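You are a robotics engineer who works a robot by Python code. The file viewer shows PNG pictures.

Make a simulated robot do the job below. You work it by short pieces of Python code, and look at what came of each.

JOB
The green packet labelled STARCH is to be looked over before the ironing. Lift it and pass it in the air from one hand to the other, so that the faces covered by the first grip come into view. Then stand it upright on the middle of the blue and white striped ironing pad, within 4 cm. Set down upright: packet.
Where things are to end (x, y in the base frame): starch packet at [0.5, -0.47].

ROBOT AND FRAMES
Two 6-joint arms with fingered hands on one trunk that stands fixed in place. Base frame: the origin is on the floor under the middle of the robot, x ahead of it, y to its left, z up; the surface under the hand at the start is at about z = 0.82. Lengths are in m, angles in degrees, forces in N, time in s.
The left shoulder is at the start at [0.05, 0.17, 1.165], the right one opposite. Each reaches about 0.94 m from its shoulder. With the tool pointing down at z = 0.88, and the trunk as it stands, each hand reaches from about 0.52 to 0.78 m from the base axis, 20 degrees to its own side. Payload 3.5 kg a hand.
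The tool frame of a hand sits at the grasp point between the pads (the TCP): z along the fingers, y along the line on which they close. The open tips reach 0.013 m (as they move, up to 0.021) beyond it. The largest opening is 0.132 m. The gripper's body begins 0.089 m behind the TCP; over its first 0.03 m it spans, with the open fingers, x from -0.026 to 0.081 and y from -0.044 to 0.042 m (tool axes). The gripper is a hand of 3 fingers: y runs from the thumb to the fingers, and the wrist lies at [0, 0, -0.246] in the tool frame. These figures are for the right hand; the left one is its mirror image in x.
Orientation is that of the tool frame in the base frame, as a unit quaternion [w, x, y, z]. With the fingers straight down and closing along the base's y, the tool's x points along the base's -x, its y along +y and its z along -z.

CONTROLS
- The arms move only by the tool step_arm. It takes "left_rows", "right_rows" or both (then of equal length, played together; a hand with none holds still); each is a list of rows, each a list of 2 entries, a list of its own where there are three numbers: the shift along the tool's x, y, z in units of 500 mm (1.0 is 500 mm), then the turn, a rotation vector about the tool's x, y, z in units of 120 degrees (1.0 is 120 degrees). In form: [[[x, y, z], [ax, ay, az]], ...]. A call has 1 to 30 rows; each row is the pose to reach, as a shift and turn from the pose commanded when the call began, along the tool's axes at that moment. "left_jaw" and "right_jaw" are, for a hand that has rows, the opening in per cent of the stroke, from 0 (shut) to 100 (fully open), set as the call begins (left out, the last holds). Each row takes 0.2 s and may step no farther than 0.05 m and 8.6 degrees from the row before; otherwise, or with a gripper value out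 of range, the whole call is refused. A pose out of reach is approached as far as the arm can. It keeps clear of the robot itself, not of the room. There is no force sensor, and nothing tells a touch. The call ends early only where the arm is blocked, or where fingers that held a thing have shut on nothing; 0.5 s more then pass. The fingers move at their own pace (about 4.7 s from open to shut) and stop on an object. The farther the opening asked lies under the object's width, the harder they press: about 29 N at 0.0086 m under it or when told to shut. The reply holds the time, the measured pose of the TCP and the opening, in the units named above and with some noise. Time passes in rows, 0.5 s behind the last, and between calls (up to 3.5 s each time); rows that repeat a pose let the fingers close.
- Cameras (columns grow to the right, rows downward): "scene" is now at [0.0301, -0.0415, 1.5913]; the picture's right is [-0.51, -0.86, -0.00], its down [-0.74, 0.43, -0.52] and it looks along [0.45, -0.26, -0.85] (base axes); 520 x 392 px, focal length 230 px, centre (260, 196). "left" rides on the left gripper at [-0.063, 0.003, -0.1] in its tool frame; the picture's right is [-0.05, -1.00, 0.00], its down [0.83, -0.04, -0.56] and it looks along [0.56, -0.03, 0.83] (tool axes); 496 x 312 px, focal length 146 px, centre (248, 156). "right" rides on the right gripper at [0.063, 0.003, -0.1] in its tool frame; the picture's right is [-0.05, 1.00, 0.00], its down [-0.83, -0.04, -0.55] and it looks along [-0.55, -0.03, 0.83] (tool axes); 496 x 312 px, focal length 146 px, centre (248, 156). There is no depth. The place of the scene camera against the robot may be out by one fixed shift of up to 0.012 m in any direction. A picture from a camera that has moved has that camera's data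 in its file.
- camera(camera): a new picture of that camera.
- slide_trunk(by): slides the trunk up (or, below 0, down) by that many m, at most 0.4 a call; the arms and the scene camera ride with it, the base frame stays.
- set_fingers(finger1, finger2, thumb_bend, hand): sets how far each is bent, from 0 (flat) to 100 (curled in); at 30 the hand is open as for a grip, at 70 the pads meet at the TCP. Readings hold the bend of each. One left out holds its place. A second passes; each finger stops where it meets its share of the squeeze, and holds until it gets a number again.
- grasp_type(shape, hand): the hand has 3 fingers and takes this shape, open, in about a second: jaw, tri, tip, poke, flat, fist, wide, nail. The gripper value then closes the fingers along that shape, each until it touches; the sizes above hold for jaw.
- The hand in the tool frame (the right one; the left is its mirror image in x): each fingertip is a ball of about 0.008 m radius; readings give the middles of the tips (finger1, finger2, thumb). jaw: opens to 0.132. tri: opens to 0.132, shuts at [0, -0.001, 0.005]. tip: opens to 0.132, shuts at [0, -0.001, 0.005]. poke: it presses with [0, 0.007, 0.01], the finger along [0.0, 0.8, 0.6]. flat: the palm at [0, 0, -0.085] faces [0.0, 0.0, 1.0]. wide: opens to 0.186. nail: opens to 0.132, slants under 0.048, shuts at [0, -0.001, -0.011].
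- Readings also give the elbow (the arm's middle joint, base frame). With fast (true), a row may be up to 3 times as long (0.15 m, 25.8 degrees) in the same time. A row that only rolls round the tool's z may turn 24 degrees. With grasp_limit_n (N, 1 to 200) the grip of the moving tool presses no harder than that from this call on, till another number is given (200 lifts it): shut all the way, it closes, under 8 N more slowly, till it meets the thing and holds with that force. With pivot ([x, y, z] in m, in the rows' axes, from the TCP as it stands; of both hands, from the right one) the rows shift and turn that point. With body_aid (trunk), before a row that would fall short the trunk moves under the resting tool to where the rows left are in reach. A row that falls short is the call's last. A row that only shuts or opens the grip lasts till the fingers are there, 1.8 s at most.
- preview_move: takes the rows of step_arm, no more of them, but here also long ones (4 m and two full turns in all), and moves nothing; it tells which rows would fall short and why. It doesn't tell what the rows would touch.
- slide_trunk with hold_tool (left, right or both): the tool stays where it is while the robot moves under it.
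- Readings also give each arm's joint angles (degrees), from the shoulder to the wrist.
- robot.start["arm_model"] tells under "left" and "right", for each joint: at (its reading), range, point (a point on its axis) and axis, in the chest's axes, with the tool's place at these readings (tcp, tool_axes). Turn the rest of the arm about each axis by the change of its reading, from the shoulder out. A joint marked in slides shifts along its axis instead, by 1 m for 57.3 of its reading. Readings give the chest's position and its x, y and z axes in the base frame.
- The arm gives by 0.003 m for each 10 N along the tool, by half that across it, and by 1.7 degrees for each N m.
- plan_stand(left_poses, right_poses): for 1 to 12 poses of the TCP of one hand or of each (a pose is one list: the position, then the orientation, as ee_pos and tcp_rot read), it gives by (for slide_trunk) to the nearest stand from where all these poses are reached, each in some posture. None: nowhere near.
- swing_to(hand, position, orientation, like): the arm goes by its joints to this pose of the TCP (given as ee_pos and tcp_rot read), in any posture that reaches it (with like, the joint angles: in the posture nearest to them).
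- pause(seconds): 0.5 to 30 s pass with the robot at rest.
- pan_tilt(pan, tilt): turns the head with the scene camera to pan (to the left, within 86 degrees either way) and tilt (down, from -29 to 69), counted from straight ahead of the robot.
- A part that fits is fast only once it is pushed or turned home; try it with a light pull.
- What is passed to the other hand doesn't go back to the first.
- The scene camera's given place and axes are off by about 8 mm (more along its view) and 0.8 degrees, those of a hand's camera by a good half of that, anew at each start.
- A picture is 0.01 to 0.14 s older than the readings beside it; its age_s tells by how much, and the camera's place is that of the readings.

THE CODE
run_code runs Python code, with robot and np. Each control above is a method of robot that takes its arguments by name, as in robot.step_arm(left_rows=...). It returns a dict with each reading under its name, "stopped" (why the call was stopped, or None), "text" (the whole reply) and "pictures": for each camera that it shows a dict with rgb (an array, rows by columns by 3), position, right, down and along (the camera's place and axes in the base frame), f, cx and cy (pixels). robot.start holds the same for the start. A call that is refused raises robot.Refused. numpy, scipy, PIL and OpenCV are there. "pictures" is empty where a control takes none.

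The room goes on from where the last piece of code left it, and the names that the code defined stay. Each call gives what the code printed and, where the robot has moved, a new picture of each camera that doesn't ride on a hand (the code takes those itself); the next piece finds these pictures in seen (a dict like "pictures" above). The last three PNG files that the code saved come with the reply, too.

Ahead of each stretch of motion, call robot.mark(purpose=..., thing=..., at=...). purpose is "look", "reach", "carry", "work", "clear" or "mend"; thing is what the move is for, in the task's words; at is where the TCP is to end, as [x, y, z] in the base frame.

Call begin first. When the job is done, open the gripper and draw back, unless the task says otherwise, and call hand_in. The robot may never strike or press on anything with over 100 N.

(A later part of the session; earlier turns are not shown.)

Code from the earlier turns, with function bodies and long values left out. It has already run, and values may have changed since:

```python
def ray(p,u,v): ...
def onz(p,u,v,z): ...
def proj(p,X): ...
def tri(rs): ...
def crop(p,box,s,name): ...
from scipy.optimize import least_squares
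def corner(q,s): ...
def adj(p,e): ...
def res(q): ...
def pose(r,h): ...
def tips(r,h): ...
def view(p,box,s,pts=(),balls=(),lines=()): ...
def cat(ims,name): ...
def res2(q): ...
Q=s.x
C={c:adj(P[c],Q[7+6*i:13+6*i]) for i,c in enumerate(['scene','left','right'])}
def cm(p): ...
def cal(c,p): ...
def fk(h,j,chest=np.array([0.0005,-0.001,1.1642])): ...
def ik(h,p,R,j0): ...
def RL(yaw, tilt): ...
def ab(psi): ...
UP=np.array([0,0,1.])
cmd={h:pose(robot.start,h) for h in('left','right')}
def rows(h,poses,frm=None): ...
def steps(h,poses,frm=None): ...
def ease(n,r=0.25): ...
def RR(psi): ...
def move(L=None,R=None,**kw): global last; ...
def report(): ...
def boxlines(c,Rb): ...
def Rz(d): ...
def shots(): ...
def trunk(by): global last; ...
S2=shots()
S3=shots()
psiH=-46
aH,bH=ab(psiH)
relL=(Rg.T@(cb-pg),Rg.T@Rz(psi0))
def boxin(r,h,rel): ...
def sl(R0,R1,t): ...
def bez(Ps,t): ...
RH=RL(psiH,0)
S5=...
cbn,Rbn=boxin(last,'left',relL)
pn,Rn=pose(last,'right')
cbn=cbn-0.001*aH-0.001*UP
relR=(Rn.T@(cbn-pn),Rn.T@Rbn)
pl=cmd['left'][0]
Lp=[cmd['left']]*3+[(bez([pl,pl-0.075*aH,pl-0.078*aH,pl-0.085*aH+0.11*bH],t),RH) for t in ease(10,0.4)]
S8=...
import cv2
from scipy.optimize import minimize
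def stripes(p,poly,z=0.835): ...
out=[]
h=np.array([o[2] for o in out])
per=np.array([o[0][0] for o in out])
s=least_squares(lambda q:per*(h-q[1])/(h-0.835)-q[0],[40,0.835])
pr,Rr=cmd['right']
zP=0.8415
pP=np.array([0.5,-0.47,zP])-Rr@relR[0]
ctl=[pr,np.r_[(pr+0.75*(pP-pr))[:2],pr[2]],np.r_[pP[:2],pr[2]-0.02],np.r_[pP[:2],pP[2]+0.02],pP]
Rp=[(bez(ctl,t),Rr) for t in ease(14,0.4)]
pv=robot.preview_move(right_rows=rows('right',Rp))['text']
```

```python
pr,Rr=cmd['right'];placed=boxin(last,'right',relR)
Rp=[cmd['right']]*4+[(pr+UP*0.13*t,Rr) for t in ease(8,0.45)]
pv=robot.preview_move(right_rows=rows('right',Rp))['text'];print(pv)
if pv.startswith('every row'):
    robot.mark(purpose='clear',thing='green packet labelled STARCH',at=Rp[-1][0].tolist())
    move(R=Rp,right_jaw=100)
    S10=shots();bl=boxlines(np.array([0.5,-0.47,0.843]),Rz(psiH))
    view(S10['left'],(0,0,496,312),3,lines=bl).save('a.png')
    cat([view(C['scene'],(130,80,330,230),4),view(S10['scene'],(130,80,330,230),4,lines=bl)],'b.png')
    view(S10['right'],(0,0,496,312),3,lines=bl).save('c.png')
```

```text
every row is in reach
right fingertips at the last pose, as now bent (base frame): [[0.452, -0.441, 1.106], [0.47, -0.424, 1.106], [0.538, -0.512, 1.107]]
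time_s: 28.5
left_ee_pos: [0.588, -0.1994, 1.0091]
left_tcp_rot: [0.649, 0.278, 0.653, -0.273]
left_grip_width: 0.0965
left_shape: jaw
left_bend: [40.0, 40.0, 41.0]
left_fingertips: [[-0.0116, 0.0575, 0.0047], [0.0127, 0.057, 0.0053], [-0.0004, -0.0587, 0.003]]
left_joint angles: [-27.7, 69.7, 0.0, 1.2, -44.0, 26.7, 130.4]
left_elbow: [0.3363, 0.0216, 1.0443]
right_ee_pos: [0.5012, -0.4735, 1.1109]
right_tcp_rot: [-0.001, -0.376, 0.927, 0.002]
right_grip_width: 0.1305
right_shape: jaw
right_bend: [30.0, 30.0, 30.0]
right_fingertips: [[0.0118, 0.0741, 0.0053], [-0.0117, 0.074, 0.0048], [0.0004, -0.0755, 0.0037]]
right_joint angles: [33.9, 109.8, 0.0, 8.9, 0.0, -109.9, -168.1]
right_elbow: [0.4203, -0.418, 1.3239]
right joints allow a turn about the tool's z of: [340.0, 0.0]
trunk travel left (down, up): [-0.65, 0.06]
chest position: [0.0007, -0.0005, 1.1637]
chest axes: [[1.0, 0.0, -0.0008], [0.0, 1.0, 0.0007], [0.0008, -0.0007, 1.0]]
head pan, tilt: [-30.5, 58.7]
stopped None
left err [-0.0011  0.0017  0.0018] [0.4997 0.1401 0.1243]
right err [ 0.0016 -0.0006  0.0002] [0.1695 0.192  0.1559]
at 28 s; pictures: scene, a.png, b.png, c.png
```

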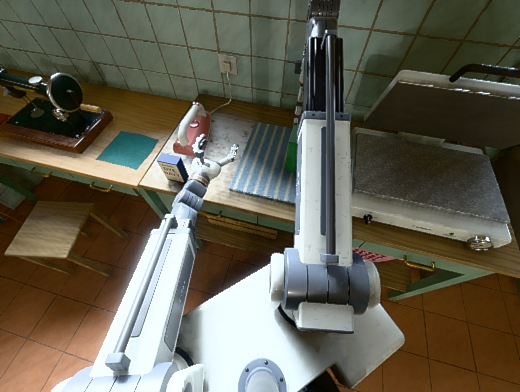

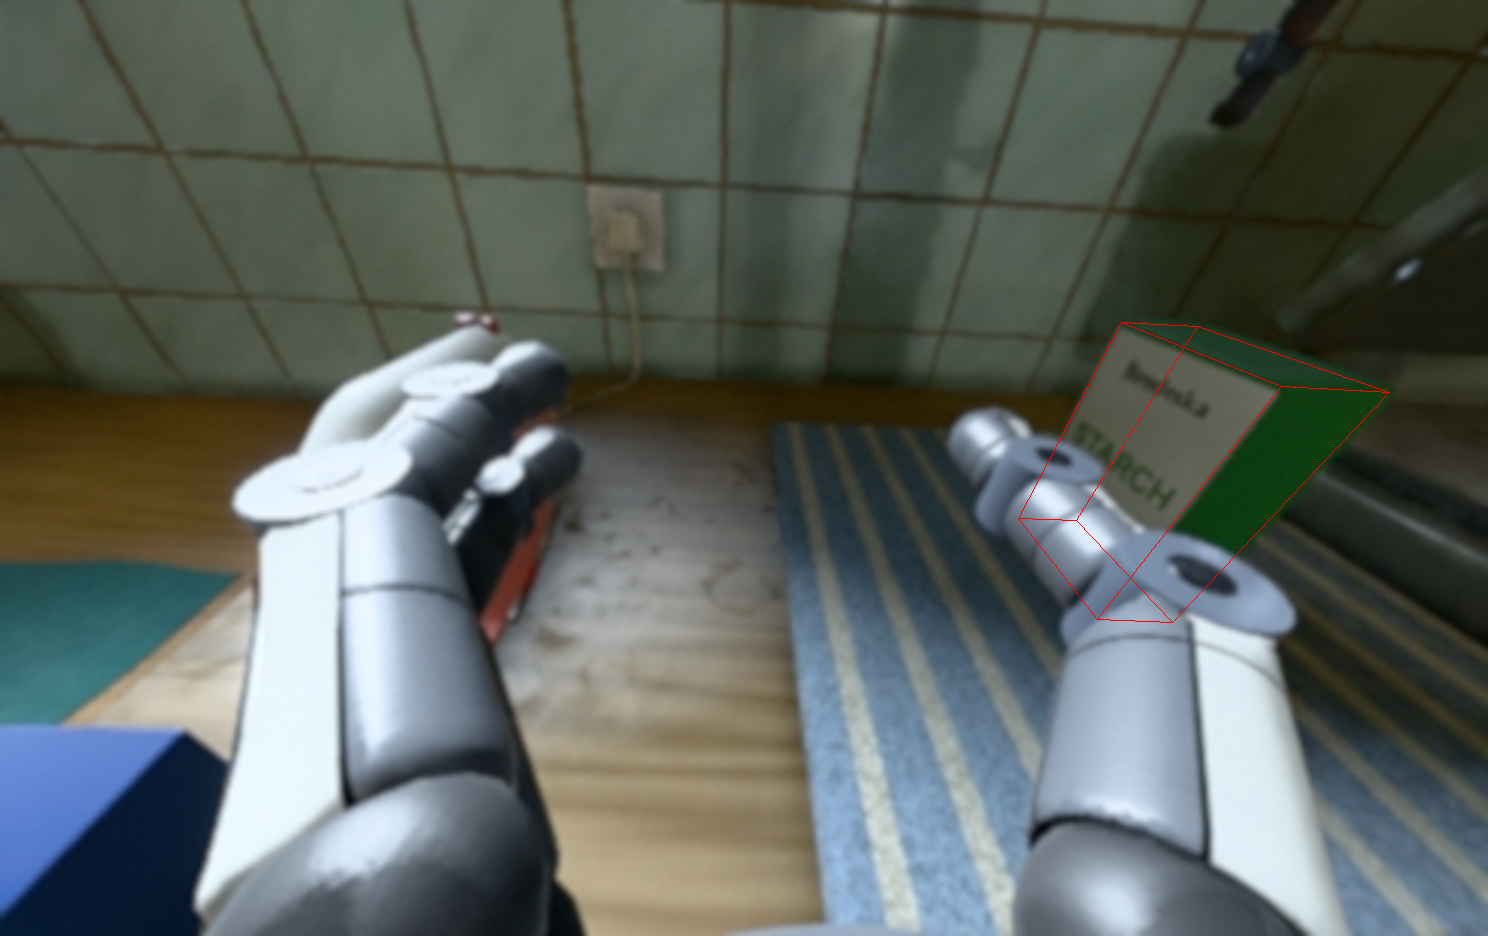

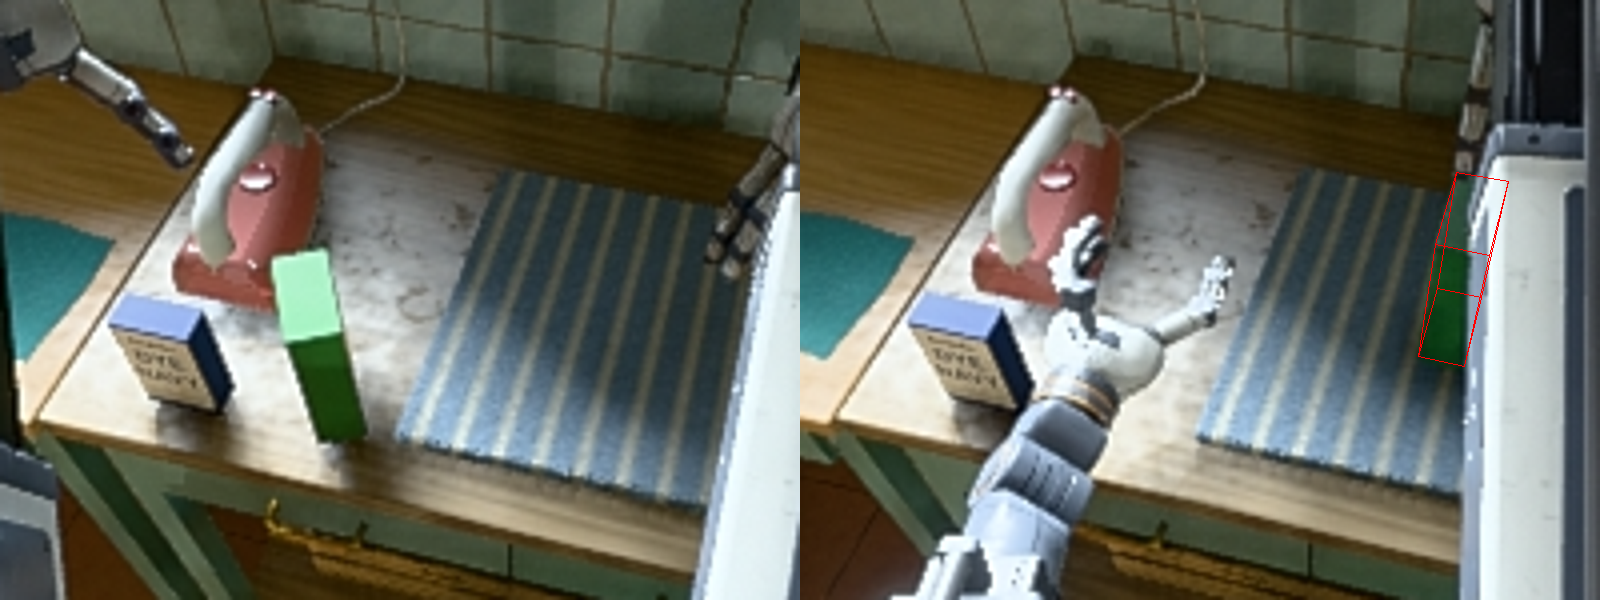

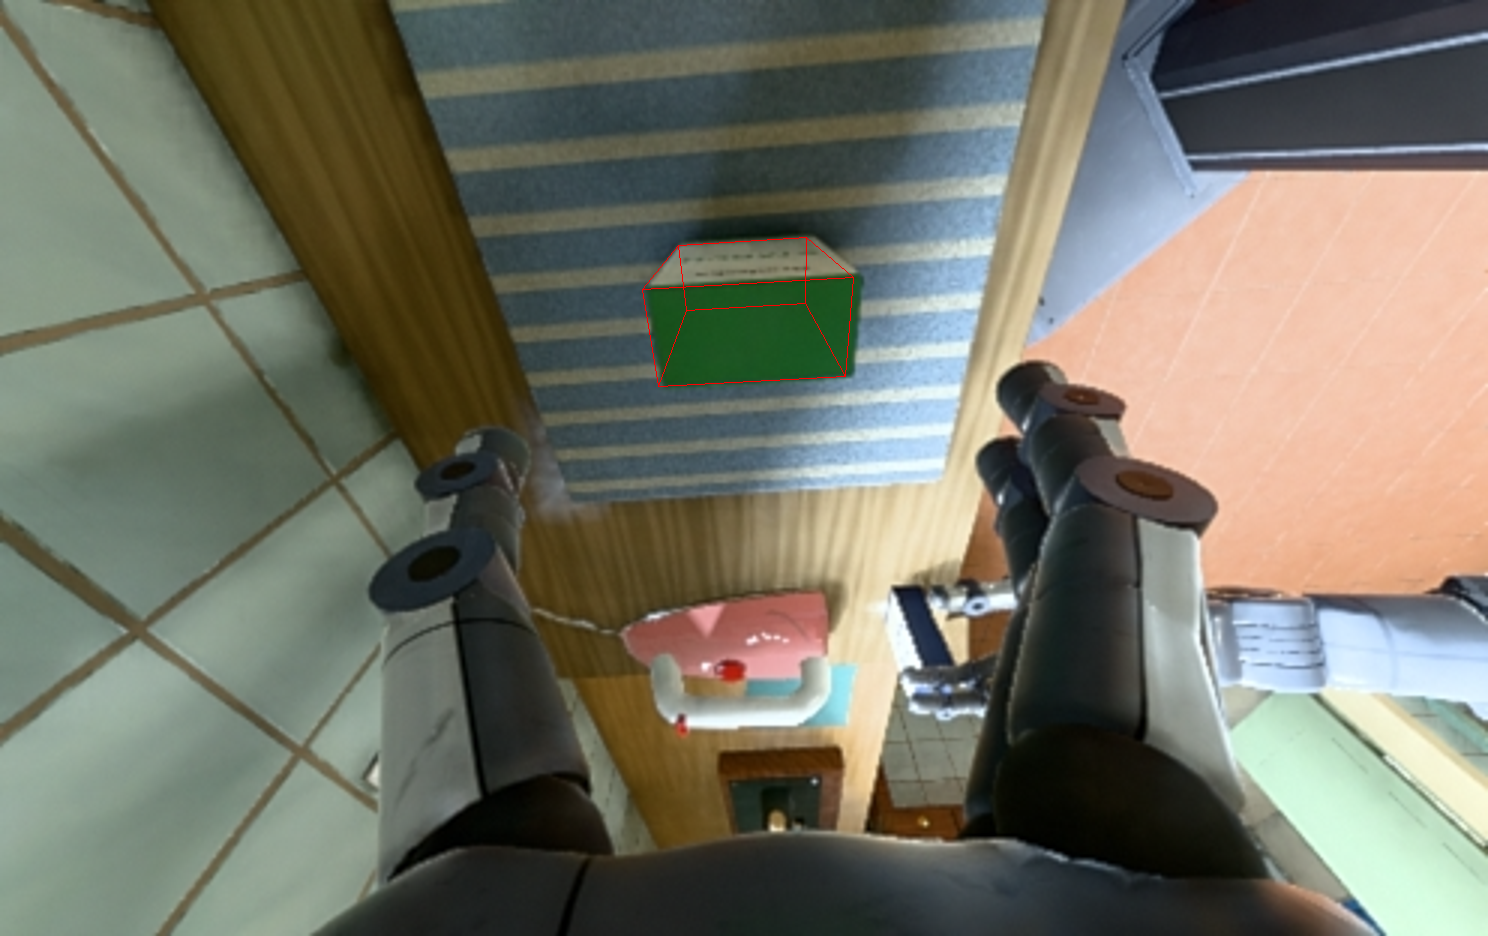

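Request:
hand_in()

```text
Handed in.
```

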